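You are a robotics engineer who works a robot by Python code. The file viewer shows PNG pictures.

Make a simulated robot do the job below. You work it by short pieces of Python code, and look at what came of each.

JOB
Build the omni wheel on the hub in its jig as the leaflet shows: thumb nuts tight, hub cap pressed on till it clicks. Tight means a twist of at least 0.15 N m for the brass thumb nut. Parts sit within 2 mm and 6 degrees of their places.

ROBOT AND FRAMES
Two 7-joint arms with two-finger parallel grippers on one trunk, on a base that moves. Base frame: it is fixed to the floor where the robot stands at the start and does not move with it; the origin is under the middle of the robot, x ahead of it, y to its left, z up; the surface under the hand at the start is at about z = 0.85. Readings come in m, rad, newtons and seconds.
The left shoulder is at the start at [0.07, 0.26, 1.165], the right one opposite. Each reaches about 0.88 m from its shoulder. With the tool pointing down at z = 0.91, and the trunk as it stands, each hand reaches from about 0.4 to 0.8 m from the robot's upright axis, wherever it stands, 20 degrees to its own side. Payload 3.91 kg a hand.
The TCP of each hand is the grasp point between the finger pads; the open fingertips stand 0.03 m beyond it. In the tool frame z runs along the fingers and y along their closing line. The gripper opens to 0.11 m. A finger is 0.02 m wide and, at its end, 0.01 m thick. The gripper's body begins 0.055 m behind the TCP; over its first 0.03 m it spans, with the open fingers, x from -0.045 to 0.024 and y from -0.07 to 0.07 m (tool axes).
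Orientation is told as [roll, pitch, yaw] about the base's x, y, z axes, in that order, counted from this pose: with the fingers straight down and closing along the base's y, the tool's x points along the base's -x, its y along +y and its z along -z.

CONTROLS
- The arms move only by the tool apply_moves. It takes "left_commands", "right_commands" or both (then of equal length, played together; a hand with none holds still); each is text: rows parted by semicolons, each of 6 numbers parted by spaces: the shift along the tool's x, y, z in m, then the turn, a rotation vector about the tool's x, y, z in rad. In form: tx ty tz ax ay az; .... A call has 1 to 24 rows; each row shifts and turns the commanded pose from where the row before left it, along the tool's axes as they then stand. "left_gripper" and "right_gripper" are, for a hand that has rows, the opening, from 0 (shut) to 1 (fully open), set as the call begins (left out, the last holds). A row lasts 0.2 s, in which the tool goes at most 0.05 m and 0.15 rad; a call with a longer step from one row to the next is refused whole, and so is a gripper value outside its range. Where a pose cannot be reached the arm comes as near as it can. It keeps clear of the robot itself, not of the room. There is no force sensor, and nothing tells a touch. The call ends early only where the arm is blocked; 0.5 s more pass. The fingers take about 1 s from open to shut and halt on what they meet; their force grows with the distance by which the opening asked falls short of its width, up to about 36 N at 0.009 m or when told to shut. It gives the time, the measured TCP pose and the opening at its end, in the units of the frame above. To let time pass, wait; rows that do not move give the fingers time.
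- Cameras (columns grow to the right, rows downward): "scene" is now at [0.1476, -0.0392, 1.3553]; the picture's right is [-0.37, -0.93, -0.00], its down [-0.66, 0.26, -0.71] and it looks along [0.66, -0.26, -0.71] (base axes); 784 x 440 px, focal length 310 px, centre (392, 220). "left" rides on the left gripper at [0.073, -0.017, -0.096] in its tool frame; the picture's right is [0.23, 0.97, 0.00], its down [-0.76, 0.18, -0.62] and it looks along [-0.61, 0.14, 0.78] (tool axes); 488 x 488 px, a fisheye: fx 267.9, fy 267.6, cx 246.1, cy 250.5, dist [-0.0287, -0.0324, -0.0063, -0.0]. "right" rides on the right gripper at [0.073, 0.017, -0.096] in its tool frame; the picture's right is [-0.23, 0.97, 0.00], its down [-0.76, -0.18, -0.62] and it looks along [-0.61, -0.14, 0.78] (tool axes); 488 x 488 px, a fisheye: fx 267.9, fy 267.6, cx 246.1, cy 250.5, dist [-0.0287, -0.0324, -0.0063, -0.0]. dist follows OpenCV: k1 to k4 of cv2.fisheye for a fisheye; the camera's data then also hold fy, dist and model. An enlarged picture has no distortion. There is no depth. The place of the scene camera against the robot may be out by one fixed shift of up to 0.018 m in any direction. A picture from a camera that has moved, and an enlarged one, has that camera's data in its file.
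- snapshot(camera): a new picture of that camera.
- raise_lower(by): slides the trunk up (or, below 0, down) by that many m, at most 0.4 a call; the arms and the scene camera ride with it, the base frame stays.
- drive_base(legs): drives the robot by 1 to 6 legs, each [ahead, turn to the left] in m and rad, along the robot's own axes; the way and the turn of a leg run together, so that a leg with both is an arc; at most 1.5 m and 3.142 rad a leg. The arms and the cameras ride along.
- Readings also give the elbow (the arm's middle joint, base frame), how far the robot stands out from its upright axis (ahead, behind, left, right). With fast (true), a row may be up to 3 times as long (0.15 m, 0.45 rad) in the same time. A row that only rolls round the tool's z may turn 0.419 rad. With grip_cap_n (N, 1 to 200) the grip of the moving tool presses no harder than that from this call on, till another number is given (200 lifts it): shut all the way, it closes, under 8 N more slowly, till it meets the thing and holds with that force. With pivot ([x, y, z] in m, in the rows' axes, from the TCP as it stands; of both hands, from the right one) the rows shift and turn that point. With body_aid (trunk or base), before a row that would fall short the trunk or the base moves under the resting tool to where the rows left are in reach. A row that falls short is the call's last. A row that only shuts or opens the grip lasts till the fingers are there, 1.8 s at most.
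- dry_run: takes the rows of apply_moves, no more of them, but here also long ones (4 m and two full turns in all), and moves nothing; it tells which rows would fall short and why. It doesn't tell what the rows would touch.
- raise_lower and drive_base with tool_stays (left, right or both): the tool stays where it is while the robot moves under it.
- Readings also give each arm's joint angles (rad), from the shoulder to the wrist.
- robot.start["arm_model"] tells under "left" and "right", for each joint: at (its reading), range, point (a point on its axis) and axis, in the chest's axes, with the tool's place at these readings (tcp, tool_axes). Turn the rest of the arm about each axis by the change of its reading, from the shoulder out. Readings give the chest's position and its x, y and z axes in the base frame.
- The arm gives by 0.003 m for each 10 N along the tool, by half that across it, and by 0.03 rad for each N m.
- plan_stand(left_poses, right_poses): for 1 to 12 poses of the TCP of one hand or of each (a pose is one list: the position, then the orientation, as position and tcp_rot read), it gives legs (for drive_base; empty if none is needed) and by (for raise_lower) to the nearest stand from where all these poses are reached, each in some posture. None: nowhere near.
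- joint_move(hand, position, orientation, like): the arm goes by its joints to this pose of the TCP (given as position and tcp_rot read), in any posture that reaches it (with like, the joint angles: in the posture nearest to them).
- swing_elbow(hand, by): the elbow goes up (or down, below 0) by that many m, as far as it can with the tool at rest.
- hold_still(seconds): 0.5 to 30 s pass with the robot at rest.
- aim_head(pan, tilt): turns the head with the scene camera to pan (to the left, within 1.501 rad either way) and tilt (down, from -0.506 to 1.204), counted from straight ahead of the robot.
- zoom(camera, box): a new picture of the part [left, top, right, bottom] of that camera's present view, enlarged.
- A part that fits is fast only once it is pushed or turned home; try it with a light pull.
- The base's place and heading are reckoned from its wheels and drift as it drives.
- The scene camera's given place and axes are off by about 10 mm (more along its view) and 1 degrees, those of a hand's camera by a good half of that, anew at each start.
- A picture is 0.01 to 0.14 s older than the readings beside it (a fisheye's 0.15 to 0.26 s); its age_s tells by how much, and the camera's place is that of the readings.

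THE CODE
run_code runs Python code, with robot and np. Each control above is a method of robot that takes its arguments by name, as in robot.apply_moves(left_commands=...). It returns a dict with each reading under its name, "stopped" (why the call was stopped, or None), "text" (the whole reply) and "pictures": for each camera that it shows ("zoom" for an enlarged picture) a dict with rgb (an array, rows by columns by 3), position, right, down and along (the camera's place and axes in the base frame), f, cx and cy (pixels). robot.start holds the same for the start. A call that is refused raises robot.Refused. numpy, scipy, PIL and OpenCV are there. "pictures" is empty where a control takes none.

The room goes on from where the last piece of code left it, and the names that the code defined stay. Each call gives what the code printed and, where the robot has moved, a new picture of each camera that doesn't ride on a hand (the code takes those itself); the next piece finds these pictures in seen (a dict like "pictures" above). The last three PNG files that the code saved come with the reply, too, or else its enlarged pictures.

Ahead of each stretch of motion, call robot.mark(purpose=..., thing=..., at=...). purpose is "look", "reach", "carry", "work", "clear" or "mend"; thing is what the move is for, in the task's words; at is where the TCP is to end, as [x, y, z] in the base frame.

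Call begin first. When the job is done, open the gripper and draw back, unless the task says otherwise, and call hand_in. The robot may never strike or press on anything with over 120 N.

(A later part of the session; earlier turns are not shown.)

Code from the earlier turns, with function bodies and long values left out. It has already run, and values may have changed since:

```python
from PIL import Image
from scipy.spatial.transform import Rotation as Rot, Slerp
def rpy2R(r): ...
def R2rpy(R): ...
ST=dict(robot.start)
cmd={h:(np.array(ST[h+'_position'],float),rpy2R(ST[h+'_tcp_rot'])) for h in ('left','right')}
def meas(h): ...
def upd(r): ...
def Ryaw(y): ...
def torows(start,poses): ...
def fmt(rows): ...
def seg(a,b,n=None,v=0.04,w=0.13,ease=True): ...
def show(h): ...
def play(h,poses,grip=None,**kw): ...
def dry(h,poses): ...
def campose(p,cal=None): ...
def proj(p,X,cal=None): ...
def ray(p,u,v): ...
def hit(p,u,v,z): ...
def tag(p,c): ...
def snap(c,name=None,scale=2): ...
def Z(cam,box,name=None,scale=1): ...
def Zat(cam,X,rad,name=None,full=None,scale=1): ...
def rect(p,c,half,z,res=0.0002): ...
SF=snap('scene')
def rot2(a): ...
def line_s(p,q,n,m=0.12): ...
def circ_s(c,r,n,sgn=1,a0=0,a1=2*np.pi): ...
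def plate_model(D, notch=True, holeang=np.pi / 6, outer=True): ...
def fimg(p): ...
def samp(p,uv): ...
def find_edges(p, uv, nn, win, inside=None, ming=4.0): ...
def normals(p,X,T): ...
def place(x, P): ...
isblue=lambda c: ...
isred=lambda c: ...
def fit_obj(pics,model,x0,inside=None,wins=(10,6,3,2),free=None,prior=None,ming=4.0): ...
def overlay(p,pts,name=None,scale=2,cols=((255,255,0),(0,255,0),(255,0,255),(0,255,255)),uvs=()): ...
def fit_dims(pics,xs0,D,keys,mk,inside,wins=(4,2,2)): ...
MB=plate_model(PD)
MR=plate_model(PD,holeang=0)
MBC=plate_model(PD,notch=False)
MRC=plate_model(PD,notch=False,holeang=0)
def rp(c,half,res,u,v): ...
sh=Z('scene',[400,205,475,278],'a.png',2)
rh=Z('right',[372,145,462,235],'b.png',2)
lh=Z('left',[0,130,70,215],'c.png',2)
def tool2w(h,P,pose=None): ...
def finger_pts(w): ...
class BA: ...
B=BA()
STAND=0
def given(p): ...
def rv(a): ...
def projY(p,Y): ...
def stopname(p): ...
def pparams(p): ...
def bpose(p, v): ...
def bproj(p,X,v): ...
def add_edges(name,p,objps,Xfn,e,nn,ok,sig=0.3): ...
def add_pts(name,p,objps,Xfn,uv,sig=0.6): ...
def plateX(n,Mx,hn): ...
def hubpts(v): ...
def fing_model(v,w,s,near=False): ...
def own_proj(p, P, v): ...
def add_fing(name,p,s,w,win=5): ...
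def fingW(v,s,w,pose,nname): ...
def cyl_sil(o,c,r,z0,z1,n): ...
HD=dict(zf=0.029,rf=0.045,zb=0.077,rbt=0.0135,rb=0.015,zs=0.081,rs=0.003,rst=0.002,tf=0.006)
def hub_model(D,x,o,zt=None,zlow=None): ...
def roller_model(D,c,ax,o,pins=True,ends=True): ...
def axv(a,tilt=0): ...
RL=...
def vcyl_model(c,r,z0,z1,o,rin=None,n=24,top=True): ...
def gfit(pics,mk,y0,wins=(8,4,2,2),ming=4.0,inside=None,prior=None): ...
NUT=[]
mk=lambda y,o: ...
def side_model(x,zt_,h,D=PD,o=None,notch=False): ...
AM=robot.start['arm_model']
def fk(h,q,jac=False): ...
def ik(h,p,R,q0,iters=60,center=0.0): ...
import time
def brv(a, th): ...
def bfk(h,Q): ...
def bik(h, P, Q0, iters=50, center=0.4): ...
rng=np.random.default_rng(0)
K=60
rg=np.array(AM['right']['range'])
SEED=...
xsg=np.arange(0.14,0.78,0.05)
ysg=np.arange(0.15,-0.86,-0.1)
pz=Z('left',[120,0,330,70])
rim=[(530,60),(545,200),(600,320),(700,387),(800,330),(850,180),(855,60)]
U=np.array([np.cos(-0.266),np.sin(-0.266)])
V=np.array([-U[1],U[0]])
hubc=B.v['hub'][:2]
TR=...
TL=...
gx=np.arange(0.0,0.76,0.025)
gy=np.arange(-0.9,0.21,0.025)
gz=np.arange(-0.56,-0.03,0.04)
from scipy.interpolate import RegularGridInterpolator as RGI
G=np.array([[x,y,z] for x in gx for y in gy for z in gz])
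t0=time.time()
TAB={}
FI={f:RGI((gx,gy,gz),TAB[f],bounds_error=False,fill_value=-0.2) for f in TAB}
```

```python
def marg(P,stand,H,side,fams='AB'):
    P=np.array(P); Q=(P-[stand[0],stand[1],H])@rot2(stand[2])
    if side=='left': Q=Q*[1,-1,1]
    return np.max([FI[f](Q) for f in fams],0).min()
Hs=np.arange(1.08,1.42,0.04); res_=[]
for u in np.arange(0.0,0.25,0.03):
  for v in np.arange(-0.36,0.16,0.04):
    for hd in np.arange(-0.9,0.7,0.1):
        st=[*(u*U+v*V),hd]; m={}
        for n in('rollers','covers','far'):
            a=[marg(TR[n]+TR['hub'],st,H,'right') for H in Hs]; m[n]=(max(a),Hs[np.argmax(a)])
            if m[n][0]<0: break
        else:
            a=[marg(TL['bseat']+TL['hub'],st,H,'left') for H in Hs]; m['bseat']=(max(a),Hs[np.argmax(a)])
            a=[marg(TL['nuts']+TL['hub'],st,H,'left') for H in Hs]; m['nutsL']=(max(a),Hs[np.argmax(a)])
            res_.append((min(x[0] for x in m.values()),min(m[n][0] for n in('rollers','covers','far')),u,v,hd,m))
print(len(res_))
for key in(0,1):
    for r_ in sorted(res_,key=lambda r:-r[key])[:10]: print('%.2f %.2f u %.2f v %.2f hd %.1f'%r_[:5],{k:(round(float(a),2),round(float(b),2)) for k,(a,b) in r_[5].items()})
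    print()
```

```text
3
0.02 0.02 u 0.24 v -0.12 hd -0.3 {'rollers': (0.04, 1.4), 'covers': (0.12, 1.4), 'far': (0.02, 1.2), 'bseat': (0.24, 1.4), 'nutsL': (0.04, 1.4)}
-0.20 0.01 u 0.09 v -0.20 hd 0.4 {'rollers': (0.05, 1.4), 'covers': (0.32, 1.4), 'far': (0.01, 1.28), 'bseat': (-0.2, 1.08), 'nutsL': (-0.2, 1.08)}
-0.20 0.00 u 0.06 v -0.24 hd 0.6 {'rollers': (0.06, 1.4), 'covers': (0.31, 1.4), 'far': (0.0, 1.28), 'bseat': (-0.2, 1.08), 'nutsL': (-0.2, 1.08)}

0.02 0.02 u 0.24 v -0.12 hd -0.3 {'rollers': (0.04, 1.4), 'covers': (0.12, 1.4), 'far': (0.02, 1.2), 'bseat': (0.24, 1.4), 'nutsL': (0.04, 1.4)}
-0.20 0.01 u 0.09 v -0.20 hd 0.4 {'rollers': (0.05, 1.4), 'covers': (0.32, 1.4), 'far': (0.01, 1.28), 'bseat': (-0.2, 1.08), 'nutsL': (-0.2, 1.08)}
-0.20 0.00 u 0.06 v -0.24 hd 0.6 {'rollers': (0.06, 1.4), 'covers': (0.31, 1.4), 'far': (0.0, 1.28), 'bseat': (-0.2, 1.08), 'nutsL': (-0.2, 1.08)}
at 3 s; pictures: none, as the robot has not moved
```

```python
TR['near6']=[[*RL[i,:2],z] for i in(0,2,5) for z in(0.895,0.96)]
TR['far6']=[[*RL[i,:2],z] for i in(6,8,11) for z in(0.895,0.96)]
TR['left6']=[[*RL[i,:2],z] for i in(3,5,9,11) for z in(0.895,0.96)]
TR['right6']=[[*RL[i,:2],z] for i in(0,2,6,8) for z in(0.895,0.96)]
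TR['bcover']=TR['covers'][:2]; TR['rcover']=TR['covers'][2:]; TR['rseat']=TR['far'][:2]; TR['spacer']=TR['far'][2:4]; TR['cap']=TR['far'][4:]
TR['hubc']=TL['hub']; TR['nuts']=TL['nuts']; TR['bseat']=TL['bseat']
Hs=np.arange(1.12,1.425,0.03)
def best(P,st,side,fams='AB'):
    P=np.array(P); Q=(P[None]-np.c_[np.full(len(Hs),st[0]),np.full(len(Hs),st[1]),Hs][:,None])@rot2(st[2])
    if side=='left': Q=Q*[1,-1,1]
    a=np.max([FI[f](Q) for f in fams],0).min(1); return round(float(a.max()),2),round(float(Hs[a.argmax()]),2)
R1=[];R2=[]
for u in np.arange(0.0,0.25,0.03):
  for v in np.arange(-0.36,0.16,0.04):
    for hd in np.arange(-0.9,0.9,0.1):
        st=[*(u*U+v*V),hd]
        m={n:best(TR[n]+TR['hubc'],st,'right') for n in('rseat','spacer','cap')}
        if min(x[0] for x in m.values())>0.05:
            k0=min(x[0] for x in m.values())
            for n in('far6','left6','right6'): m[n]=best(TR[n]+TR['hub'],st,'right')
            m['rcover']=best(TR['rcover']+TR['hubc'],st,'right'); m['nutsR']=best(TR['nuts']+TR['hubc'],st,'right'); m['nutsL']=best(TR['nuts']+TR['hubc'],st,'left')
            R2.append((k0,min(k0,max(m[n][0] for n in('far6','left6','right6'))),u,v,hd,m))
        b=best(TL['bseat']+TL['hub'],st,'left','B')
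        if b[0]>0.05:
            m=dict(bseat=b,rollers=best(TR['rollers']+TR['hub'],st,'right','B'),covers=best(TR['covers']+TR['hubc'],st,'right','B'),nutsL=best(TR['nuts']+TR['hubc'],st,'left','B'))
            R1.append((min(x[0] for x in m.values()),0,u,v,hd,m))
for L,key in((R1,0),(R2,0),(R2,1)):
    for r_ in sorted(L,key=lambda r:-r[key])[:10]: print('%.2f %.2f u %.2f v %.2f hd %.1f'%r_[:5],r_[5])
    print()
```

```text
0.24 0.00 u 0.12 v -0.04 hd -0.4 {'bseat': (0.24, 1.33), 'rollers': (0.27, 1.36), 'covers': (0.34, 1.33), 'nutsL': (0.24, 1.36)}
0.24 0.00 u 0.15 v -0.00 hd -0.5 {'bseat': (0.24, 1.42), 'rollers': (0.28, 1.42), 'covers': (0.27, 1.27), 'nutsL': (0.24, 1.42)}
0.23 0.00 u 0.06 v -0.08 hd -0.3 {'bseat': (0.23, 1.18), 'rollers': (0.27, 1.3), 'covers': (0.28, 1.27), 'nutsL': (0.23, 1.12)}
0.23 0.00 u 0.09 v -0.08 hd -0.3 {'bseat': (0.23, 1.21), 'rollers': (0.28, 1.33), 'covers': (0.37, 1.36), 'nutsL': (0.23, 1.24)}
0.23 0.00 u 0.12 v -0.08 hd -0.3 {'bseat': (0.23, 1.27), 'rollers': (0.28, 1.42), 'covers': (0.4, 1.42), 'nutsL': (0.23, 1.33)}
0.23 0.00 u 0.15 v -0.04 hd -0.4 {'bseat': (0.23, 1.42), 'rollers': (0.28, 1.42), 'covers': (0.4, 1.39), 'nutsL': (0.23, 1.42)}
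0.22 0.00 u 0.09 v -0.12 hd -0.2 {'bseat': (0.22, 1.18), 'rollers': (0.29, 1.39), 'covers': (0.41, 1.39), 'nutsL': (0.23, 1.12)}
0.22 0.00 u 0.12 v -0.16 hd -0.1 {'bseat': (0.22, 1.15), 'rollers': (0.25, 1.42), 'covers': (0.41, 1.42), 'nutsL': (0.23, 1.12)}
0.22 0.00 u 0.12 v -0.12 hd -0.2 {'bseat': (0.23, 1.21), 'rollers': (0.29, 1.42), 'covers': (0.4, 1.42), 'nutsL': (0.22, 1.27)}
0.22 0.00 u 0.15 v -0.12 hd -0.2 {'bseat': (0.22, 1.21), 'rollers': (0.25, 1.42), 'covers': (0.4, 1.42), 'nutsL': (0.22, 1.42)}

0.41 0.11 u 0.12 v -0.32 hd 0.8 {'rseat': (0.41, 1.42), 'spacer': (0.41, 1.42), 'cap': (0.41, 1.42), 'far6': (0.11, 1.42), 'left6': (-0.07, 1.42), 'right6': (-0.2, 1.12), 'rcover': (0.41, 1.42), 'nutsR': (0.4, 1.42), 'nutsL': (-0.2, 1.18)}
0.41 -0.01 u 0.15 v -0.36 hd 0.8 {'rseat': (0.41, 1.42), 'spacer': (0.41, 1.42), 'cap': (0.41, 1.42), 'far6': (-0.01, 1.42), 'left6': (-0.13, 1.42), 'right6': (-0.09, 1.42), 'rcover': (0.41, 1.42), 'nutsR': (0.32, 1.36), 'nutsL': (-0.2, 1.12)}
0.41 -0.04 u 0.18 v -0.36 hd 0.6 {'rseat': (0.41, 1.39), 'spacer': (0.41, 1.42), 'cap': (0.41, 1.42), 'far6': (-0.04, 1.42), 'left6': (-0.06, 1.42), 'right6': (-0.15, 1.42), 'rcover': (0.36, 1.42), 'nutsR': (0.0, 1.15), 'nutsL': (-0.2, 1.12)}
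0.41 -0.06 u 0.18 v -0.36 hd 0.7 {'rseat': (0.41, 1.42), 'spacer': (0.41, 1.42), 'cap': (0.41, 1.42), 'far6': (-0.06, 1.42), 'left6': (-0.09, 1.42), 'right6': (-0.16, 1.42), 'rcover': (0.36, 1.42), 'nutsR': (0.21, 1.15), 'nutsL': (-0.2, 1.18)}
0.41 0.01 u 0.18 v -0.32 hd 0.5 {'rseat': (0.41, 1.39), 'spacer': (0.41, 1.42), 'cap': (0.41, 1.42), 'far6': (0.01, 1.42), 'left6': (-0.07, 1.42), 'right6': (-0.17, 1.42), 'rcover': (0.41, 1.42), 'nutsR': (0.02, 1.15), 'nutsL': (-0.09, 1.12)}
0.41 -0.05 u 0.21 v -0.36 hd 0.5 {'rseat': (0.41, 1.39), 'spacer': (0.41, 1.39), 'cap': (0.41, 1.3), 'far6': (-0.06, 1.42), 'left6': (-0.05, 1.42), 'right6': (-0.14, 1.42), 'rcover': (0.3, 1.42), 'nutsR': (-0.2, 1.12), 'nutsL': (0.14, 1.12)}
0.41 -0.06 u 0.21 v -0.36 hd 0.6 {'rseat': (0.41, 1.36), 'spacer': (0.41, 1.42), 'cap': (0.41, 1.36), 'far6': (-0.06, 1.42), 'left6': (-0.09, 1.42), 'right6': (-0.2, 1.42), 'rcover': (0.29, 1.42), 'nutsR': (-0.04, 1.15), 'nutsL': (0.0, 1.12)}
0.40 0.13 u 0.12 v -0.28 hd 0.7 {'rseat': (0.4, 1.42), 'spacer': (0.4, 1.42), 'cap': (0.4, 1.42), 'far6': (0.13, 1.42), 'left6': (-0.07, 1.42), 'right6': (-0.06, 1.42), 'rcover': (0.4, 1.42), 'nutsR': (0.39, 1.42), 'nutsL': (-0.2, 1.12)}
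0.40 0.08 u 0.15 v -0.36 hd 0.6 {'rseat': (0.4, 1.36), 'spacer': (0.42, 1.42), 'cap': (0.42, 1.42), 'far6': (0.08, 1.42), 'left6': (-0.05, 1.42), 'right6': (-0.07, 1.42), 'rcover': (0.42, 1.42), 'nutsR': (0.05, 1.15), 'nutsL': (-0.2, 1.15)}
0.40 -0.02 u 0.15 v -0.36 hd 0.7 {'rseat': (0.4, 1.39), 'spacer': (0.42, 1.42), 'cap': (0.42, 1.42), 'far6': (-0.02, 1.42), 'left6': (-0.07, 1.42), 'right6': (-0.14, 1.42), 'rcover': (0.42, 1.42), 'nutsR': (0.25, 1.18), 'nutsL': (-0.2, 1.12)}

0.28 0.25 u 0.06 v -0.28 hd 0.8 {'rseat': (0.28, 1.33), 'spacer': (0.37, 1.39), 'cap': (0.28, 1.33), 'far6': (0.25, 1.42), 'left6': (0.05, 1.42), 'right6': (-0.2, 1.12), 'rcover': (0.42, 1.42), 'nutsR': (0.42, 1.42), 'nutsL': (-0.2, 1.18)}
0.23 0.23 u 0.06 v -0.32 hd 0.8 {'rseat': (0.23, 1.27), 'spacer': (0.39, 1.39), 'cap': (0.36, 1.36), 'far6': (0.23, 1.42), 'left6': (0.05, 1.42), 'right6': (0.07, 1.42), 'rcover': (0.42, 1.42), 'nutsR': (0.39, 1.39), 'nutsL': (-0.2, 1.12)}
0.23 0.23 u 0.15 v -0.16 hd 0.2 {'rseat': (0.24, 1.3), 'spacer': (0.35, 1.36), 'cap': (0.23, 1.3), 'far6': (0.23, 1.42), 'left6': (-0.02, 1.42), 'right6': (0.05, 1.42), 'rcover': (0.4, 1.42), 'nutsR': (0.11, 1.12), 'nutsL': (-0.2, 1.15)}
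0.28 0.22 u 0.09 v -0.24 hd 0.6 {'rseat': (0.28, 1.33), 'spacer': (0.37, 1.39), 'cap': (0.33, 1.36), 'far6': (0.22, 1.42), 'left6': (-0.01, 1.42), 'right6': (0.07, 1.42), 'rcover': (0.41, 1.42), 'nutsR': (0.39, 1.42), 'nutsL': (-0.2, 1.12)}
0.21 0.21 u 0.09 v -0.24 hd 0.5 {'rseat': (0.21, 1.24), 'spacer': (0.38, 1.36), 'cap': (0.27, 1.3), 'far6': (0.24, 1.42), 'left6': (-0.03, 1.42), 'right6': (0.06, 1.42), 'rcover': (0.41, 1.42), 'nutsR': (0.32, 1.3), 'nutsL': (-0.2, 1.12)}
0.28 0.21 u 0.12 v -0.20 hd 0.4 {'rseat': (0.28, 1.33), 'spacer': (0.38, 1.39), 'cap': (0.29, 1.33), 'far6': (0.21, 1.42), 'left6': (-0.04, 1.42), 'right6': (0.01, 1.42), 'rcover': (0.4, 1.42), 'nutsR': (0.25, 1.33), 'nutsL': (-0.2, 1.12)}
0.27 0.21 u 0.15 v -0.20 hd 0.2 {'rseat': (0.27, 1.24), 'spacer': (0.4, 1.36), 'cap': (0.32, 1.3), 'far6': (0.21, 1.42), 'left6': (-0.04, 1.42), 'right6': (-0.03, 1.42), 'rcover': (0.41, 1.42), 'nutsR': (-0.04, 1.12), 'nutsL': (-0.03, 1.12)}
0.20 0.20 u 0.06 v -0.28 hd 0.7 {'rseat': (0.2, 1.27), 'spacer': (0.36, 1.36), 'cap': (0.3, 1.3), 'far6': (0.25, 1.42), 'left6': (0.08, 1.42), 'right6': (0.1, 1.42), 'rcover': (0.42, 1.42), 'nutsR': (0.4, 1.42), 'nutsL': (-0.2, 1.12)}
0.27 0.20 u 0.09 v -0.28 hd 0.6 {'rseat': (0.27, 1.3), 'spacer': (0.4, 1.39), 'cap': (0.38, 1.36), 'far6': (0.2, 1.42), 'left6': (-0.04, 1.42), 'right6': (-0.02, 1.42), 'rcover': (0.42, 1.42), 'nutsR': (0.34, 1.33), 'nutsL': (-0.2, 1.12)}
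0.20 0.20 u 0.12 v -0.20 hd 0.3 {'rseat': (0.2, 1.24), 'spacer': (0.36, 1.33), 'cap': (0.23, 1.27), 'far6': (0.24, 1.42), 'left6': (0.04, 1.42), 'right6': (0.04, 1.42), 'rcover': (0.41, 1.42), 'nutsR': (0.16, 1.12), 'nutsL': (-0.2, 1.15)}
at 3 s; pictures: none, as the robot has not moved
```

```python
def at(P,st,H,side,fams='AB'):
    Q=(np.array(P)-[st[0],st[1],H])@rot2(st[2])
    if side=='left': Q=Q*[1,-1,1]
    return np.max([FI[f](Q) for f in fams],0)
for u,v in[(0.10,-0.22),(0.12,-0.20),(0.14,-0.18),(0.16,-0.15)]:
    xy=u*U+v*V; print('P',u,v,xy)
    for hd in(-0.45,-0.3,-0.15):
        st=[*xy,hd]
        for H in(1.28,1.36):
            print('  hd',hd,'H',H,'Lhub %.2f Lnuts %.2f Rhub %.2f'%(at(TL['hub'],st,H,'left','B').min(),at(TL['nuts'],st,H,'left','B').min(),at(TR['hub'],st,H,'right','B').min()),'cov',np.round(at(TR['covers'],st,H,'right','B'),2),'rol',np.round(np.minimum(at(np.c_[RL[:,:2],np.full(12,.90)],st,H,'right','B'),at(np.c_[RL[:,:2],np.full(12,.96)],st,H,'right','B')),2))
    for hd in(0.25,0.45):
        st=[*xy,hd]
        for H in(1.3,1.4):
            print('  hd',hd,'H',H,'far',np.round(at(TR['far'],st,H,'right'),2),'Rhub %.2f'%at(TR['hub'],st,H,'right').min(),'nuts',np.round(at(TR['nuts'],st,H,'right')[::2],2),'rol',np.round(np.minimum(at(np.c_[RL[6:,:2],np.full(6,.90)],st,H,'right'),at(np.c_[RL[6:,:2],np.full(6,.96)],st,H,'right')),2))
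```

```text
P 0.1 -0.22 [ 0.0387 -0.2386]
  hd -0.45 H 1.28 Lhub 0.41 Lnuts 0.09 Rhub -0.20 cov [0.13 0.19 0.38 0.35] rol [0.29 0.28 0.31 0.35 0.37 0.27 0.4  0.41 0.42 0.42 0.39 0.27]
  hd -0.45 H 1.36 Lhub 0.41 Lnuts 0.24 Rhub -0.20 cov [-0.13  0.13  0.41  0.38] rol [0.39 0.39 0.4  0.4  0.38 0.27 0.41 0.42 0.42 0.41 0.39 0.27]
  hd -0.3 H 1.28 Lhub 0.42 Lnuts 0.23 Rhub -0.20 cov [0.38 0.38 0.4  0.35] rol [0.14 0.14 0.16 0.21 0.28 0.36 0.36 0.38 0.4  0.42 0.42 0.41]
  hd -0.3 H 1.36 Lhub 0.42 Lnuts 0.36 Rhub -0.20 cov [0.35 0.38 0.45 0.4 ] rol [0.3  0.3  0.32 0.36 0.39 0.38 0.4  0.4  0.41 0.42 0.42 0.4 ]
  hd -0.15 H 1.28 Lhub 0.39 Lnuts 0.35 Rhub 0.10 cov [0.41 0.38 0.39 0.32] rol [-0.01 -0.1  -0.06  0.07  0.14  0.23  0.3   0.29  0.3   0.34  0.4   0.42]
  hd -0.15 H 1.36 Lhub 0.39 Lnuts 0.39 Rhub 0.09 cov [0.43 0.41 0.47 0.39] rol [0.18 0.17 0.19 0.23 0.29 0.37 0.38 0.38 0.39 0.4  0.41 0.41]
  hd 0.25 H 1.3 far [-0.2  -0.2   0.11  0.25 -0.11 -0.02] Rhub 0.29 nuts [-0.1   0.31  0.41] rol [ 0.08  0.   -0.04 -0.04  0.06  0.12]
  hd 0.25 H 1.4 far [-0.2  -0.2  -0.2  -0.04 -0.2  -0.18] Rhub 0.40 nuts [-0.2  0.3  0.4] rol [0.3  0.27 0.25 0.26 0.29 0.35]
  hd 0.45 H 1.3 far [0.18 0.29 0.43 0.31 0.28 0.25] Rhub 0.10 nuts [0.29 0.42 0.42] rol [ 0.03 -0.09 -0.15 -0.17 -0.17 -0.13]
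  hd 0.45 H 1.4 far [-0.16  0.06  0.24  0.46 -0.19  0.21] Rhub 0.31 nuts [0.23 0.43 0.47] rol [0.27 0.21 0.18 0.16 0.17 0.21]
P 0.12 -0.2 [ 0.0632 -0.2245]
  hd -0.45 H 1.28 Lhub 0.40 Lnuts -0.05 Rhub -0.20 cov [0.26 0.3  0.39 0.36] rol [0.22 0.21 0.22 0.26 0.32 0.3  0.39 0.41 0.42 0.42 0.41 0.33]
  hd -0.45 H 1.36 Lhub 0.41 Lnuts 0.18 Rhub -0.20 cov [0.14 0.26 0.43 0.39] rol [0.36 0.35 0.37 0.39 0.38 0.31 0.41 0.41 0.42 0.42 0.4  0.33]
  hd -0.3 H 1.28 Lhub 0.42 Lnuts 0.16 Rhub -0.09 cov [0.4  0.39 0.4  0.34] rol [0.08 0.04 0.08 0.12 0.18 0.27 0.35 0.35 0.37 0.4  0.42 0.42]
  hd -0.3 H 1.36 Lhub 0.41 Lnuts 0.31 Rhub -0.10 cov [0.42 0.4  0.46 0.4 ] rol [0.24 0.23 0.24 0.28 0.33 0.37 0.39 0.4  0.4  0.41 0.41 0.4 ]
  hd -0.15 H 1.28 Lhub 0.36 Lnuts 0.31 Rhub 0.15 cov [0.41 0.39 0.39 0.31] rol [-0.2  -0.16 -0.2  -0.07  0.03  0.13  0.24  0.22  0.22  0.25  0.3   0.37]
  hd -0.15 H 1.36 Lhub 0.35 Lnuts 0.38 Rhub 0.15 cov [0.44 0.41 0.48 0.39] rol [0.14 0.12 0.12 0.15 0.21 0.28 0.37 0.35 0.36 0.38 0.4  0.41]
  hd 0.25 H 1.3 far [-0.1   0.07  0.37  0.32  0.09  0.18] Rhub 0.19 nuts [0.05 0.33 0.41] rol [ 0.06 -0.06 -0.1  -0.16 -0.08 -0.07]
  hd 0.25 H 1.4 far [-0.2  -0.2  -0.08  0.3  -0.19 -0.02] Rhub 0.37 nuts [-0.13  0.33  0.43] rol [0.28 0.23 0.2  0.2  0.22 0.27]
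  hd 0.45 H 1.3 far [0.4  0.33 0.43 0.3  0.41 0.29] Rhub -0.00 nuts [0.32 0.41 0.42] rol [-0.   -0.13 -0.2  -0.2  -0.2  -0.2 ]
  hd 0.45 H 1.4 far [0.1  0.38 0.49 0.49 0.02 0.39] Rhub 0.22 nuts [0.29 0.42 0.46] rol [0.26 0.19 0.14 0.12 0.12 0.14]
P 0.14 -0.18 [ 0.0878 -0.2105]
  hd -0.45 H 1.28 Lhub 0.38 Lnuts -0.20 Rhub -0.20 cov [0.36 0.37 0.4  0.36] rol [0.16 0.14 0.14 0.17 0.23 0.29 0.37 0.39 0.41 0.42 0.42 0.38]
  hd -0.45 H 1.36 Lhub 0.41 Lnuts 0.12 Rhub -0.20 cov [0.3  0.36 0.44 0.4 ] rol [0.32 0.29 0.3  0.32 0.36 0.34 0.4  0.41 0.41 0.41 0.41 0.38]
  hd -0.3 H 1.28 Lhub 0.42 Lnuts 0.11 Rhub 0.04 cov [0.41 0.4  0.4  0.34] rol [ 0.03 -0.18 -0.02  0.03  0.09  0.17  0.3   0.29  0.29  0.31  0.35  0.41]
  hd -0.3 H 1.36 Lhub 0.40 Lnuts 0.25 Rhub 0.04 cov [0.43 0.41 0.47 0.4 ] rol [0.2  0.17 0.17 0.2  0.25 0.32 0.38 0.39 0.39 0.4  0.41 0.4 ]
  hd -0.15 H 1.28 Lhub 0.31 Lnuts 0.24 Rhub 0.19 cov [0.41 0.39 0.38 0.29] rol [-0.2  -0.2  -0.2  -0.2  -0.2   0.04  0.18  0.15  0.15  0.17  0.21  0.27]
  hd -0.15 H 1.36 Lhub 0.31 Lnuts 0.37 Rhub 0.19 cov [0.45 0.41 0.48 0.38] rol [0.1  0.07 0.06 0.08 0.13 0.2  0.33 0.31 0.3  0.32 0.35 0.39]
  hd 0.25 H 1.3 far [0.25 0.3  0.42 0.32 0.26 0.28] Rhub 0.09 nuts [0.1  0.34 0.42] rol [ 0.01 -0.11 -0.17 -0.2  -0.2  -0.18]
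  hd 0.25 H 1.4 far [-0.19  0.14  0.24  0.45 -0.09  0.19] Rhub 0.30 nuts [0.06 0.35 0.43] rol [0.26 0.2  0.16 0.15 0.16 0.2 ]
  hd 0.45 H 1.3 far [0.41 0.33 0.43 0.28 0.48 0.28] Rhub -0.20 nuts [0.34 0.41 0.42] rol [ 0.   -0.19 -0.2  -0.2  -0.2  -0.2 ]
  hd 0.45 H 1.4 far [0.45 0.45 0.61 0.5  0.1  0.5 ] Rhub 0.14 nuts [0.33 0.42 0.46] rol [0.26 0.18 0.12 0.08 0.07 0.08]
P 0.16 -0.15 [ 0.1149 -0.1868]
  hd -0.45 H 1.28 Lhub 0.39 Lnuts -0.20 Rhub -0.15 cov [0.4  0.4  0.4  0.35] rol [0.12 0.08 0.07 0.08 0.12 0.19 0.35 0.36 0.36 0.37 0.39 0.41]
  hd -0.45 H 1.36 Lhub 0.40 Lnuts 0.06 Rhub -0.15 cov [0.4  0.4  0.45 0.4 ] rol [0.28 0.24 0.23 0.24 0.28 0.33 0.39 0.4  0.4  0.41 0.41 0.4 ]
  hd -0.3 H 1.28 Lhub 0.38 Lnuts -0.03 Rhub 0.11 cov [0.41 0.4  0.39 0.33] rol [-0.1  -0.13 -0.2  -0.16 -0.1   0.06  0.27  0.23  0.21  0.22  0.25  0.31]
  hd -0.3 H 1.36 Lhub 0.38 Lnuts 0.18 Rhub 0.11 cov [0.44 0.41 0.47 0.39] rol [0.17 0.13 0.11 0.12 0.16 0.22 0.37 0.36 0.35 0.36 0.38 0.4 ]
  hd -0.15 H 1.28 Lhub 0.24 Lnuts 0.16 Rhub 0.25 cov [0.41 0.38 0.38 0.27] rol [-0.2  -0.2  -0.2  -0.2  -0.2  -0.18  0.15  0.1   0.08  0.07  0.11  0.16]
  hd -0.15 H 1.36 Lhub 0.24 Lnuts 0.31 Rhub 0.25 cov [0.45 0.41 0.49 0.38] rol [ 0.09  0.02 -0.07 -0.02  0.04  0.1   0.3   0.26  0.24  0.24  0.27  0.32]
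  hd 0.25 H 1.3 far [0.4  0.34 0.42 0.32 0.38 0.3 ] Rhub -0.18 nuts [0.15 0.36 0.42] rol [ 0.05 -0.15 -0.2  -0.2  -0.2  -0.2 ]
  hd 0.25 H 1.4 far [0.18 0.43 0.46 0.47 0.   0.33] Rhub 0.19 nuts [0.15 0.38 0.44] rol [0.26 0.19 0.14 0.11 0.1  0.12]
  hd 0.45 H 1.3 far [0.42 0.33 0.44 0.26 0.53 0.29] Rhub -0.20 nuts [0.37 0.39 0.41] rol [ 0.07 -0.14 -0.2  -0.2  -0.2  -0.2 ]
  hd 0.45 H 1.4 far [0.56 0.46 0.67 0.52 0.36 0.59] Rhub 0.00 nuts [0.37 0.41 0.46] rol [0.28 0.19 0.12 0.07 0.03 0.03]
at 3 s; pictures: none, as the robot has not moved
```

```python
B.solve(10); zt=B.v['zt'][0]; B.pr('zt','bseat','hub','hubz')
bs=B.v['bseat']
robot.mark(purpose='reach',thing='blue seat plate',at=[bs[0],bs[1],zt+0.032])
r=robot.raise_lower(by=0.215,tool_stays='both'); upd(r); print(r['text'])
for h in cmd: cmd[h]=meas(h)
psi=bs[2]-np.pi/2
pre=(np.array([bs[0],bs[1],zt+0.032+0.05]),Ryaw(psi))
_=dry('left',seg(cmd['left'],pre)+[(pre[0]-[0,0,0.05],pre[1])])
```

```text
zt [850.5858] +- [0.68]
bseat [579.9603 140.2765 996.9295] +- [0.9  0.4  0.93]
hub [ 513.7758 -282.2427 -265.2107] +- [0.87 0.35 4.43]
hubz [81.4335 77.6207 30.    ] +- [ 0.37  0.46 30.  ]
clock: 6.4
left_position: [0.4097, 0.1952, 1.1242]
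left_tcp_rot: [-0.001, 0.006, -0.002]
left_grip_width: 0.1102
left_joint angles: [2.222, 0.23, -2.564, 2.271, -0.581, 0.075, -2.974]
left_elbow: [0.3802, 0.3298, 1.5847]
right_position: [0.3997, -0.5189, 1.0975]
right_tcp_rot: [0.001, -0.001, -0.001]
right_grip_width: 0.1098
right_joint angles: [-0.684, 2.224, 0.007, 1.983, -0.681, 0.182, 2.311]
right_elbow: [0.24, -0.5622, 1.5358]
trunk travel left (down, up): [-0.89, 0.05]
robot x, y, heading: [-0.0009, -0.0014, -0.003]
stands out: [0.455, 0.284, 0.404, 0.641]
chest position: [0.0001, -0.0008, 1.3782]
chest axes: [[1.0, 0.0, -0.0002], [0.0, 1.0, 0.0002], [0.0002, -0.0002, 1.0]]
head pan, tilt: [-0.38, 0.784]
left hand would fall short: row 1, 2, 3, 4, 5, 6, 7, 8, 9, 10 (row 1: joint 3, 7 at its end (1 is at the shoulder); short by 0.006 m and 0.017 rad; another posture of the arm reaches the last pose; with body_aid the robot looks for a place from which the rows are in reach)
at 6 s; pictures: scene
```

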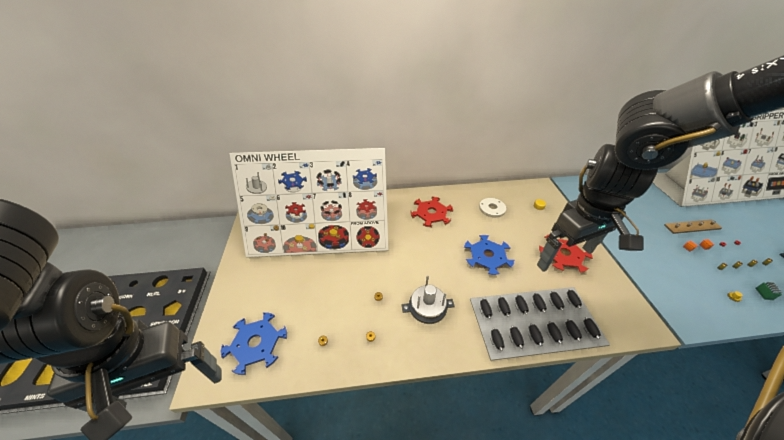

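```python
def chest(): return np.array(ST['chest position']),np.array(ST['chest axes']).T
def ik2(h,p,R,q0,ch=None,iters=150,center=0.25):
    cp,cR=chest() if ch is None else ch; p=cR.T@(np.array(p)-cp); R=cR.T@R
    rg=np.array(AM[h]['range']); q=np.array(q0,float); mid=rg.mean(1)
    for it in range(iters):
        c,C,J,pt=fk(h,q,True); e=np.r_[p-c,0.3*Rot.from_matrix(R@C.T).as_rotvec()]; J=J*np.r_[1,1,1,.3,.3,.3][:,None]
        Ji=J.T@np.linalg.inv(J@J.T+1e-5*np.eye(6)); dq=Ji@e
        if center and it<iters-8:
            mg=np.minimum(q-rg[:,0],rg[:,1]-q); dq+=(np.eye(7)-Ji@J)@(-np.sign(q-mid)*np.exp(-mg/0.2)*center)
        elif np.linalg.norm(e)<1e-5: break
        q=np.clip(q+dq*min(1,0.25/np.abs(dq).max()),rg[:,0],rg[:,1])
    c,C,J,pt=fk(h,q,True); err=np.linalg.norm(np.r_[p-c,0.3*Rot.from_matrix(R@C.T).as_rotvec()])
    return q,err,np.minimum(q-rg[:,0],rg[:,1]-q),cR@pt[3]+cp
def track(h,poses,q0,ch=None,verbose=True):
    q=np.array(q0,float); worst=np.full(7,9.); we=0
    for p,R in poses:
        q,err,mg,el=ik2(h,p,R,q,ch,20,0); worst=np.minimum(worst,mg); we=max(we,err)
    if verbose: print('track q',np.round(q,2),'min margins',np.round(worst,2),'err %.4f'%we,'elbow',np.round(el,2))
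    return q,worst,we
qL=ST['left_joint angles']
Pxy=0.115*U-0.195*V; ch1=(np.r_[Pxy,1.378],rot2(-0.15))
for dpsi in(0,np.pi/3):
    ps=psi+dpsi
    for p in([bs[0],bs[1],0.96],[bs[0],bs[1],0.883]):
        q,err,mg,el=ik2('left',p,Ryaw(ps),qL); print(np.degrees(ps),np.round(q,2),'%.4f'%err,np.round(mg,2),el)
    q2,err,mg,el=ik2('left',[*hubc,0.92],Ryaw(ps+0.307),q,ch1); print('  hub',np.round(q2,2),'%.4f'%err,np.round(mg,2),el)
print(Pxy)
_=dry('left',seg(cmd['left'],(pre[0],Ryaw(psi+np.pi/3)))+[(pre[0]-[0,0,0.05],Ryaw(psi+np.pi/3))])
```

```text
-32.88014469266682 [ 1.87 -0.17 -2.57  1.42 -0.11  0.55 -3.  ] 0.2844 [1.09 0.23 0.   1.09 1.35 1.45 0.  ] [0.4311 0.1793 1.4635]
-32.88014469266682 [ 1.7  -0.19 -2.57  1.25 -0.08  0.59 -3.  ] 0.3246 [1.26 0.22 0.   1.22 1.39 1.42 0.  ] [0.4389 0.173  1.4012]
  hub [ 1.63 -0.27 -2.54  1.52 -0.59  0.1  -3.  ] 0.0060 [1.33 0.14 0.03 0.99 0.88 1.9  0.  ] [ 0.5077 -0.1402  1.3755]
27.11985530733318 [ 1.63  0.09 -2.41  1.31 -0.77  0.25 -2.93] 0.0000 [1.33 0.49 0.16 1.2  0.7  1.75 0.07] [0.4494 0.2713 1.3792]
27.11985530733318 [ 1.47  0.02 -2.48  1.11 -0.68  0.26 -2.98] 0.0000 [1.5  0.43 0.08 1.08 0.79 1.75 0.02] [0.4441 0.25   1.3145]
  hub [ 1.4  -0.07 -2.07  1.44 -1.07 -0.11 -2.26] 0.0000 [1.56 0.33 0.5  1.07 0.39 1.9  0.74] [ 0.5236 -0.0785  1.3009]
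[ 0.0597 -0.2184]
every row is in reach
at 6 s; pictures: scene
```

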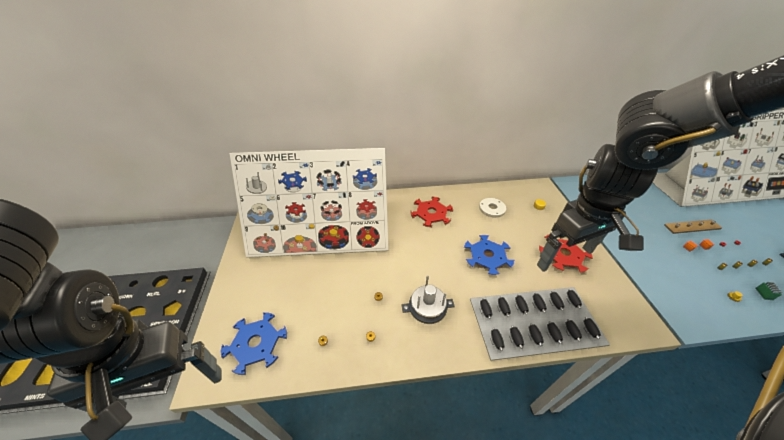

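```python
def to_rep(X):   # world (start frame) -> the frame the robot now reports in
    s=B.v['stand%d'%STAND]; return (np.atleast_2d(X)-[s[0],s[1],0])@rot2(s[2])
def to_world(X):
    s=B.v['stand%d'%STAND]; return np.atleast_2d(X)@rot2(s[2]).T+[s[0],s[1],0]
def syaw(): return B.v['stand%d'%STAND][2]
PL={'bseat':(MB,'tseat',isblue),'bcover':(MBC,'hcover',isblue),'rcover':(MRC,'hcover',isred),'rseat':(MR,'tseat',isred)}
cnt=[0]
def see_plate(n,cam,full,rad=0.08,wins=(8,4,2),name=None,add=True):
    Mx,hn,ins=PL[n]; x=B.v[n]; c=to_rep([x[0],x[1],B.v['zt'][0]+B.v[hn][0]])[0]
    p=Zat(cam,c,rad,full=full)
    y,obs,q=fit_obj([p],Mx,[*c,x[2]-syaw(),0,0],ins,wins)
    print(n,cam,'d mm',np.round((y[:3]-c)*1000,2),'dyaw,tilt mrad',np.round(np.r_[y[3]-x[2]+syaw(),y[4:]]*1000,1),q,'f',p['f'])
    if add and q['n']>100 and q['mad']<0.5:
        cnt[0]+=1; add_edges(f'{n}_{cam}_{cnt[0]}',p,[n,'zt','scale',hn],plateX(n,Mx,hn),*obs[0][1:])
    if name: overlay(p,[place(y,Mx[0])[0]],name)
    return y,p
SF=snap('scene'); LF=snap('left'); RF=snap('right')
for n in('bseat','bcover','rseat'): see_plate(n,'scene',SF)
see_plate('bseat','left',LF); see_plate('bcover','right',RF)
# hub edges in the joint fit
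B.add('hubd',[HD[k] for k in('zf','rf','zb','rbt','rb','zs','rs','rst')],[.003,.001,.003,.001,.001,.003,.001,.001])
HK=('zf','rf','zb','rbt','rb','zs','rs','rst')
def HDv(v): return dict(zip(HK,v['hubd']))
def see_hub(cam,full,rad=0.06,wins=(6,3,2),name=None,add=True,zlow=None,p=None,mask=None):
    x=B.v['hub']; z=B.v['zt'][0]; c=to_rep([x[0],x[1],z])[0]; D=HDv(B.v)
    if p is None: p=Zat(cam,c+[0,0,0.05],rad,full=full)
    def mk(y,o):
        X,T=hub_model(D,[y[0],y[1],y[3]],o,y[2],zlow); return X,T
    y0=np.r_[c,x[2]-syaw()]
    y,obs,q=gfit([p],mk,y0,wins,3.0)
    print('hub',cam,'d mm/mrad',np.round((y-y0)*1000,2),q,'f',p['f'])
    if add and q['mad']<0.8:
        cnt[0]+=1; o=to_world(campose(p)[0])[0]
        add_edges(f'hub_{cam}_{cnt[0]}',p,['hub','hubd','zt'],lambda v:hub_model(HDv(v),v['hub'],o,v['zt'][0],zlow)[0],*obs[0][2:],sig=0.5)
    if name: overlay(p,[mk(y,campose(p)[0])[0]],name)
    return y,p
for p in(sh,rh,lh): see_hub(p['cam'],None,p=p)
see_hub('scene',SF); see_hub('right',RF)
for k in('hub_s0','hub_r0','hub_l0'): B.blocks.pop(k,None)
B.solve(10,True); B.pr('cal_scene','cal_left','cal_right','zt','fing','hub','hubd','scale','bseat')
for n in B.v:
    if n.startswith('n_'): B.pr(n)
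zt=B.v['zt'][0]; bs=B.v['bseat']; psi=bs[2]+np.pi/6
pre=(np.array([bs[0],bs[1],zt+0.032+0.035]),Ryaw(psi))
_=dry('left',seg(cmd['left'],pre)+[(pre[0]-[0,0,0.035],pre[1])])
track('left',seg(cmd['left'],pre),qL)
print(ik2('left',pre[0],pre[1],qL))
```

```text
bseat scene d mm [ 0.39  0.23 -0.52] dyaw,tilt mrad [0.3 0.7 1.1] {'n': 314, 'mad': 0.1369928916384679} f 1865.7
bcover scene d mm [ 0.44  0.59 -0.31] dyaw,tilt mrad [ 0.6 -0.6  0.3] {'n': 302, 'mad': 0.16056490046090896} f 2476.3
rseat scene d mm [-0.18  0.71  0.13] dyaw,tilt mrad [0.  0.2 1.2] {'n': 313, 'mad': 0.16512628090921697} f 2897.8
bseat left d mm [ 0.91 -1.52  0.44] dyaw,tilt mrad [ 0.3 -0.3  0.8] {'n': 314, 'mad': 0.10176885769770942} f 1224.6
bcover right d mm [-0.96  1.18 -1.46] dyaw,tilt mrad [1.3 2.  1. ] {'n': 302, 'mad': 0.14545636812490337} f 1258.8
hub scene d mm/mrad [ 0.62 -0.65  0.3  -0.79] {'n': 175, 'mad': 0.49} f 1865.7
hub right d mm/mrad [ 1.99  1.66 -1.28  0.42] {'n': 169, 'mad': 0.53} f 653.3
hub left d mm/mrad [-0.64  1.45  2.2   0.21] {'n': 185, 'mad': 0.28} f 246.1
hub scene d mm/mrad [ 3.06 -1.25 -4.07 -0.68] {'n': 180, 'mad': 0.72} f 2723.9
hub right d mm/mrad [-0.34  1.14 -0.19  0.14] {'n': 167, 'mad': 0.41} f 816.8
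{'bseat_scene0': (314, 0.17), 'bseat_left1': (314, 0.13), 'bcover_scene0': (301, 0.17), 'bcover_right1': (302, 0.22), 'rcover_scene0': (289, 0.18), 'rcover_right1': (180, 0.13), 'rseat_scene0': (312, 0.19), 'fing_right-1': (28, 0.87), 'fing_right1': (28, 0.7), 'fing_left-1': (28, 0.26), 'fing_left1': (22, 0.6), 'fing_scene': (28, 0.14), 'bseat_scene_1': (314, 0.14), 'bcover_scene_2': (302, 0.17), 'rseat_scene_3': (313, 0.2), 'bseat_left_4': (314, 0.17), 'bcover_right_5': (302, 0.2), 'hub_scene_6': (175, 0.55), 'hub_right_7': (169, 0.47), 'hub_left_8': (185, 0.5), 'hub_scene_9': (180, 0.37), 'hub_right_10': (167, 0.45)}
cal_scene [ -5.6961 -12.8755   8.0915   6.6929   3.5525   2.3474] +- [0.48 0.7  0.71 0.77 0.82 0.81]
cal_left [-3.3875 -3.3145  4.6432 -1.2521  2.0102  2.9153] +- [0.24 0.67 0.68 1.11 1.02 0.77]
cal_right [-7.0484  2.9001 -1.1323  9.4931 -0.4181  3.194 ] +- [0.24 0.67 0.65 0.85 0.94 0.73]
zt [850.3473] +- [0.61]
fing [29.9927  9.9669  0.0069  0.9822] +- [0.5  0.69 0.3  0.12]
hub [ 513.9665 -282.3957 -266.5892] +- [0.8  0.22 1.13]
hubd [28.8517 43.6008 77.4666 13.3634 14.937  81.236   2.9265  1.9482] +- [0.25 0.05 0.26 0.06 0.05 0.25 0.03 0.05]
scale [999.3227] +- [0.55]
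bseat [580.3375 139.7973 995.9681] +- [0.83 0.26 0.66]
n_scene_0.1474_-0.0390_1.3555_-0.3706_-0.9288 [ 0.3858  0.4273 -0.3092 -0.3262  0.0334 -0.1026] +- [0.23 0.24 0.23 0.71 0.72 0.71]
n_left_0.3370_0.1789_1.2213_-0.2265_0.9740 [ 0.4328 -0.5296 -0.2545 -1.006  -0.5953 -0.086 ] +- [0.24 0.24 0.24 0.79 0.82 0.76]
n_right_0.3278_-0.5024_1.1952_0.2268_0.9739 [-0.2925  0.4081 -0.315   0.5739  1.1576  0.5454] +- [0.23 0.23 0.21 0.75 0.78 0.71]
n_scene_0.1477_-0.0392_1.5677_-0.3708_-0.9287 [-0.3771 -0.4269  0.3126  0.3117 -0.0598  0.084 ] +- [0.23 0.24 0.23 0.71 0.72 0.71]
n_left_0.3368_0.1772_1.2207_-0.2270_0.9739 [-0.3744  0.5044 -0.1557  0.9546  0.5557  0.0923] +- [0.24 0.25 0.24 0.81 0.83 0.78]
n_right_0.3266_-0.5020_1.1929_0.2258_0.9741 [ 0.2254 -0.3834  0.7217 -0.8402 -1.0452 -0.0263] +- [0.23 0.23 0.22 0.76 0.78 0.71]
every row is in reach
track q [ 1.55  0.04 -2.48  1.21 -0.69  0.26 -1.89] min margins [0.78 0.44 0.   0.28 0.78 1.74 0.08] err 0.0000 elbow [0.45 0.26 1.35]
(array([ 1.4038,  0.1489, -2.0612,  1.1206, -1.0351,  0.0634, -2.162 ]), np.float64(1.780821170242328e-06), array([1.5632, 0.5503, 0.5044, 1.0857, 0.4309, 1.9437, 0.8399]), array([0.4405, 0.2886, 1.301 ]))
at 6 s; pictures: scene, 087_zoom.png, 088_zoom.png, 089_zoom.png
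```

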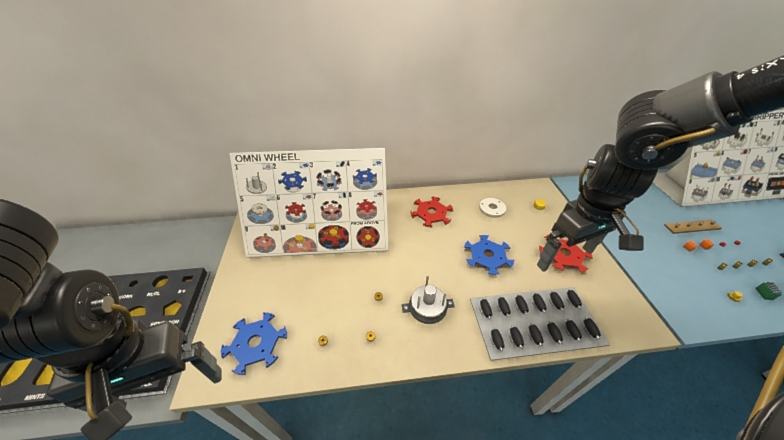

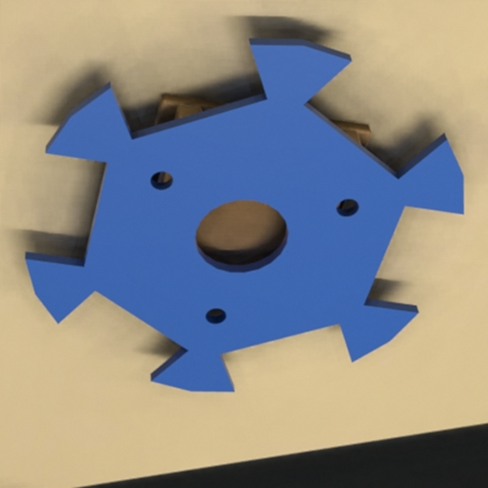

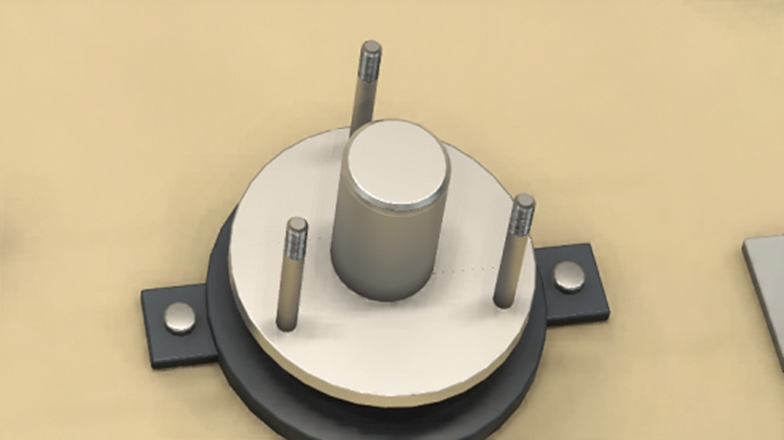

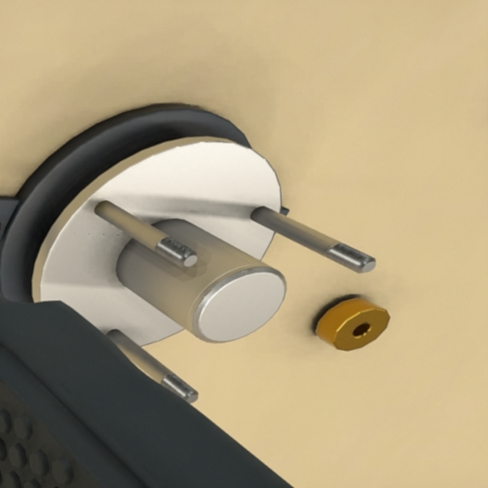

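```python
def orth(M): U_,_,Vt=np.linalg.svd(M); return U_@Vt
MN={}
for h,F in(('left',LF),('right',RF)):
    tp,tR=F['tcp']; MN[h]=(np.array([0.073,-0.017 if h=='left' else 0.017,-0.096]),orth(tR.T@np.c_[F['right'],F['down'],F['along']]))
def retag(p):
    if p['cam']=='scene' or 'given' in p: return p
    p['given']=(np.array(p['position']),orth(np.c_[p['right'],p['down'],p['along']]))
    tp,tR=p['tcp']; m,M_=MN[p['cam']]; Rc=tR@M_
    p['position']=tp+tR@m; p['right'],p['down'],p['along']=Rc.T; p['Rc']=Rc; return p
_tag=tag
def tag(p,c):
    p=retag(_tag(p,c)); p['stand']=STAND
    if c!='scene': p['cmd']=cmd[c]
    return p
import gc
allp=[o for o in gc.get_objects() if isinstance(o,dict) and 'rgb' in o and o.get('cam') in('left','right') and 'tcp' in o]
seenk=set()
for p in allp:
    retag(p); k=(p['cam'],p['clock'])
    if k not in seenk:
        seenk.add(k); print(k,(p['given'][0]-p['position'])@p['tcp'][1]*1000,Rot.from_matrix(p['given'][1]@p['Rc'].T).as_rotvec()*1000)
for n in B.v:
    if n.startswith('n_'): B.pri[n]=(np.zeros(6),np.array([.0005]*3+[.001]*3) if 'scene' not in n else np.array([.0007]*3+[.001]*3))
def stopname(p):
    if 'nn' in p: return p['nn']
    n='n_%s_%.1f'%(p['cam'],p['clock'])
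    if n not in B.v: B.add(n,np.zeros(6),[.0005]*3+[.001]*3 if p['cam']!='scene' else [.0007]*3+[.001]*3)
    return n
B.solve(10,True); B.pr('cal_scene','cal_left','cal_right','zt','fing','hub','hubd','scale','bseat')
for n in B.v:
    if n.startswith('n_'): B.pr(n)
def quiet(): Image.new('RGB',(8,8)).save('q.png')
quiet()
```

```text
('right', 6.4) [ 0.0214 -0.0776  0.5438] [-0.  0.  0.]
('left', 6.4) [ 0.4415 -1.2418 -0.0429] [ 0. -0. -0.]
('left', 2.9) [-0.559  0.861  0.749] [ 0.3665 -0.5056 -0.4635]
('right', 2.9) [-0.5796 -0.2762 -0.2558] [-0.4684 -1.5908 -1.0337]
{'bseat_scene0': (314, 0.18), 'bseat_left1': (314, 0.12), 'bcover_scene0': (301, 0.16), 'bcover_right1': (302, 0.21), 'rcover_scene0': (289, 0.18), 'rcover_right1': (180, 0.14), 'rseat_scene0': (312, 0.18), 'fing_right-1': (28, 0.91), 'fing_right1': (28, 0.71), 'fing_left-1': (28, 0.11), 'fing_left1': (22, 0.25), 'fing_scene': (28, 0.15), 'bseat_scene_1': (314, 0.15), 'bcover_scene_2': (302, 0.17), 'rseat_scene_3': (313, 0.19), 'bseat_left_4': (314, 0.12), 'bcover_right_5': (302, 0.17), 'hub_scene_6': (175, 0.48), 'hub_right_7': (169, 0.42), 'hub_left_8': (185, 0.54), 'hub_scene_9': (180, 0.32), 'hub_right_10': (167, 0.37)}
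cal_scene [ -6.1029 -13.2553   7.5804   6.7585   3.8058   2.6817] +- [0.7  0.86 0.88 0.77 0.89 0.87]
cal_left [-2.4237 -3.1639  5.2273 -2.0941  0.2941  3.3321] +- [0.25 0.67 0.68 1.13 1.11 0.82]
cal_right [-7.2355  3.6764 -1.251   9.0789 -1.0687  3.749 ] +- [0.24 0.67 0.66 0.86 0.99 0.79]
zt [850.3761] +- [0.65]
fing [29.9925  9.9405  0.0117  1.1145] +- [0.5  0.69 0.3  0.12]
hub [ 514.2425 -282.2574 -266.9217] +- [0.83 0.31 1.2 ]
hubd [29.0993 43.6245 77.7224 13.3696 14.9489 81.5375  2.9248  1.9411] +- [0.27 0.05 0.27 0.06 0.05 0.27 0.03 0.05]
scale [1000.3371] +- [0.65]
bseat [580.9994 140.2633 995.3132] +- [0.87 0.35 0.8 ]
n_scene_0.1474_-0.0390_1.3555_-0.3706_-0.9288 [ 0.5224  0.5866 -0.3905 -0.4939  0.169  -0.1904] +- [0.51 0.51 0.51 0.71 0.72 0.71]
n_left_0.3370_0.1789_1.2213_-0.2265_0.9740 [ 1.0356  0.0588 -0.4016  0.1952 -0.4862  0.2571] +- [0.36 0.35 0.34 0.82 0.87 0.77]
n_right_0.3278_-0.5024_1.1952_0.2268_0.9739 [-0.0527  0.3613 -0.044   0.2977 -0.0853  0.0137] +- [0.35 0.34 0.31 0.77 0.79 0.72]
n_scene_0.1477_-0.0392_1.5677_-0.3708_-0.9287 [-0.4744 -0.5833  0.4108  0.4795 -0.1957  0.1699] +- [0.51 0.51 0.51 0.71 0.72 0.71]
n_left_0.3368_0.1772_1.2207_-0.2270_0.9739 [-0.874  -0.256   0.0795 -0.2915  0.4364 -0.2296] +- [0.36 0.36 0.35 0.84 0.87 0.79]
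n_right_0.3266_-0.5020_1.1929_0.2258_0.9741 [-0.1335 -0.1658  0.3556 -0.505   0.2316  0.4961] +- [0.35 0.35 0.32 0.78 0.8  0.72]
at 6 s; pictures: q.png
```

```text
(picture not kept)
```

```python
zt=B.v['zt'][0]; bs=B.v['bseat']; psi=bs[2]+np.pi/6
pre=(np.array([bs[0],bs[1],zt+0.032+0.035]),Ryaw(psi))
robot.mark(purpose='reach',thing='blue seat plate',at=[bs[0],bs[1],zt+0.032])
r=play('left',seg(cmd['left'],pre))
LF=snap('left'); 
y,p=see_plate('bseat','left',LF,name='a.png')
print(ST['chest position'])
print((LF['given'][0]-LF['position'])*1000)
```

```text
left t=10.1 pos [0.5813 0.1391 0.9206] rpy [-0.006  0.003  1.527] err mm [ 0.3006 -1.1633  3.2239] rot err [-0.0033 -0.0058  0.0081] w 0.1102 q [1.44, 0.129, -2.159, 1.143, -0.958, 0.113, -2.094]
bseat left d mm [ 0.76  0.1  -0.58] dyaw,tilt mrad [ 8.   0.2 -2.5] {'n': 306, 'mad': 0.11159642362462928} f 414.1
[0.0006, -0.0008, 1.3827]
[ 2.1755 -0.3393 -0.4188]
at 10 s; pictures: scene, a.png
```

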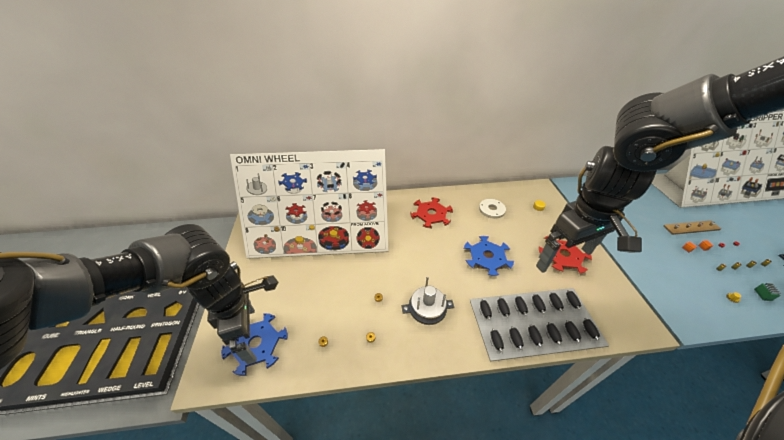

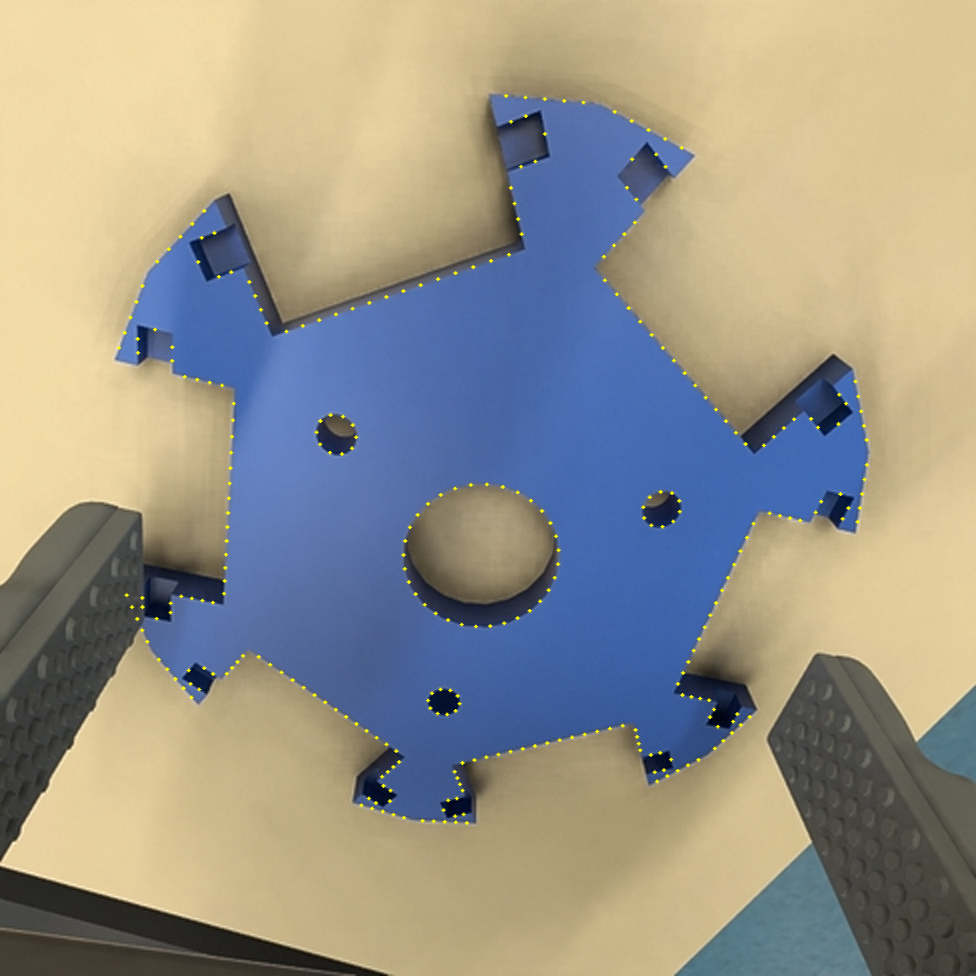

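```python
print(Rot.from_matrix(LF['given'][1]@LF['Rc'].T).as_rotvec()*1000)
r=robot.snapshot(camera='left'); print([k for k in r if k!='pictures'], r['text'])
p2=tag(r['pictures']['left'],'left'); print((p2['given'][0]-p2['position'])*1000,Rot.from_matrix(p2['given'][1]@p2['Rc'].T).as_rotvec()*1000,p2['age_s'])
y,p=see_plate('bseat','left',p2,add=False)
def pose_from_given(p):
    m,M_=MN[p['cam']]; R=p['given'][1]@M_.T; return p['given'][0]-R@m,R
tp,tR=pose_from_given(p2); print((tp-cmd['left'][0])*1000,Rot.from_matrix(tR@cmd['left'][1].T).as_rotvec()*1000)
print(cmd['left'][0],R2rpy(cmd['left'][1]))
quiet()
```

```text
[-0.1991  1.6771 -2.4127]
['stopped', 'text', 'taken'] taken
[ 2.1755 -0.3393 -0.4188] [-0.1991  1.6771 -2.4127] 0.189
bseat left d mm [ 0.76  0.1  -0.58] dyaw,tilt mrad [ 8.   0.2 -2.5] {'n': 306, 'mad': 0.10829178995971095} f 414.1
[ 2.4916 -1.4899  2.8126] [-3.4828 -4.1678  5.6877]
[0.581  0.1403 0.9174] [0.     0.     1.5189]
at 10 s; pictures: q.png
```

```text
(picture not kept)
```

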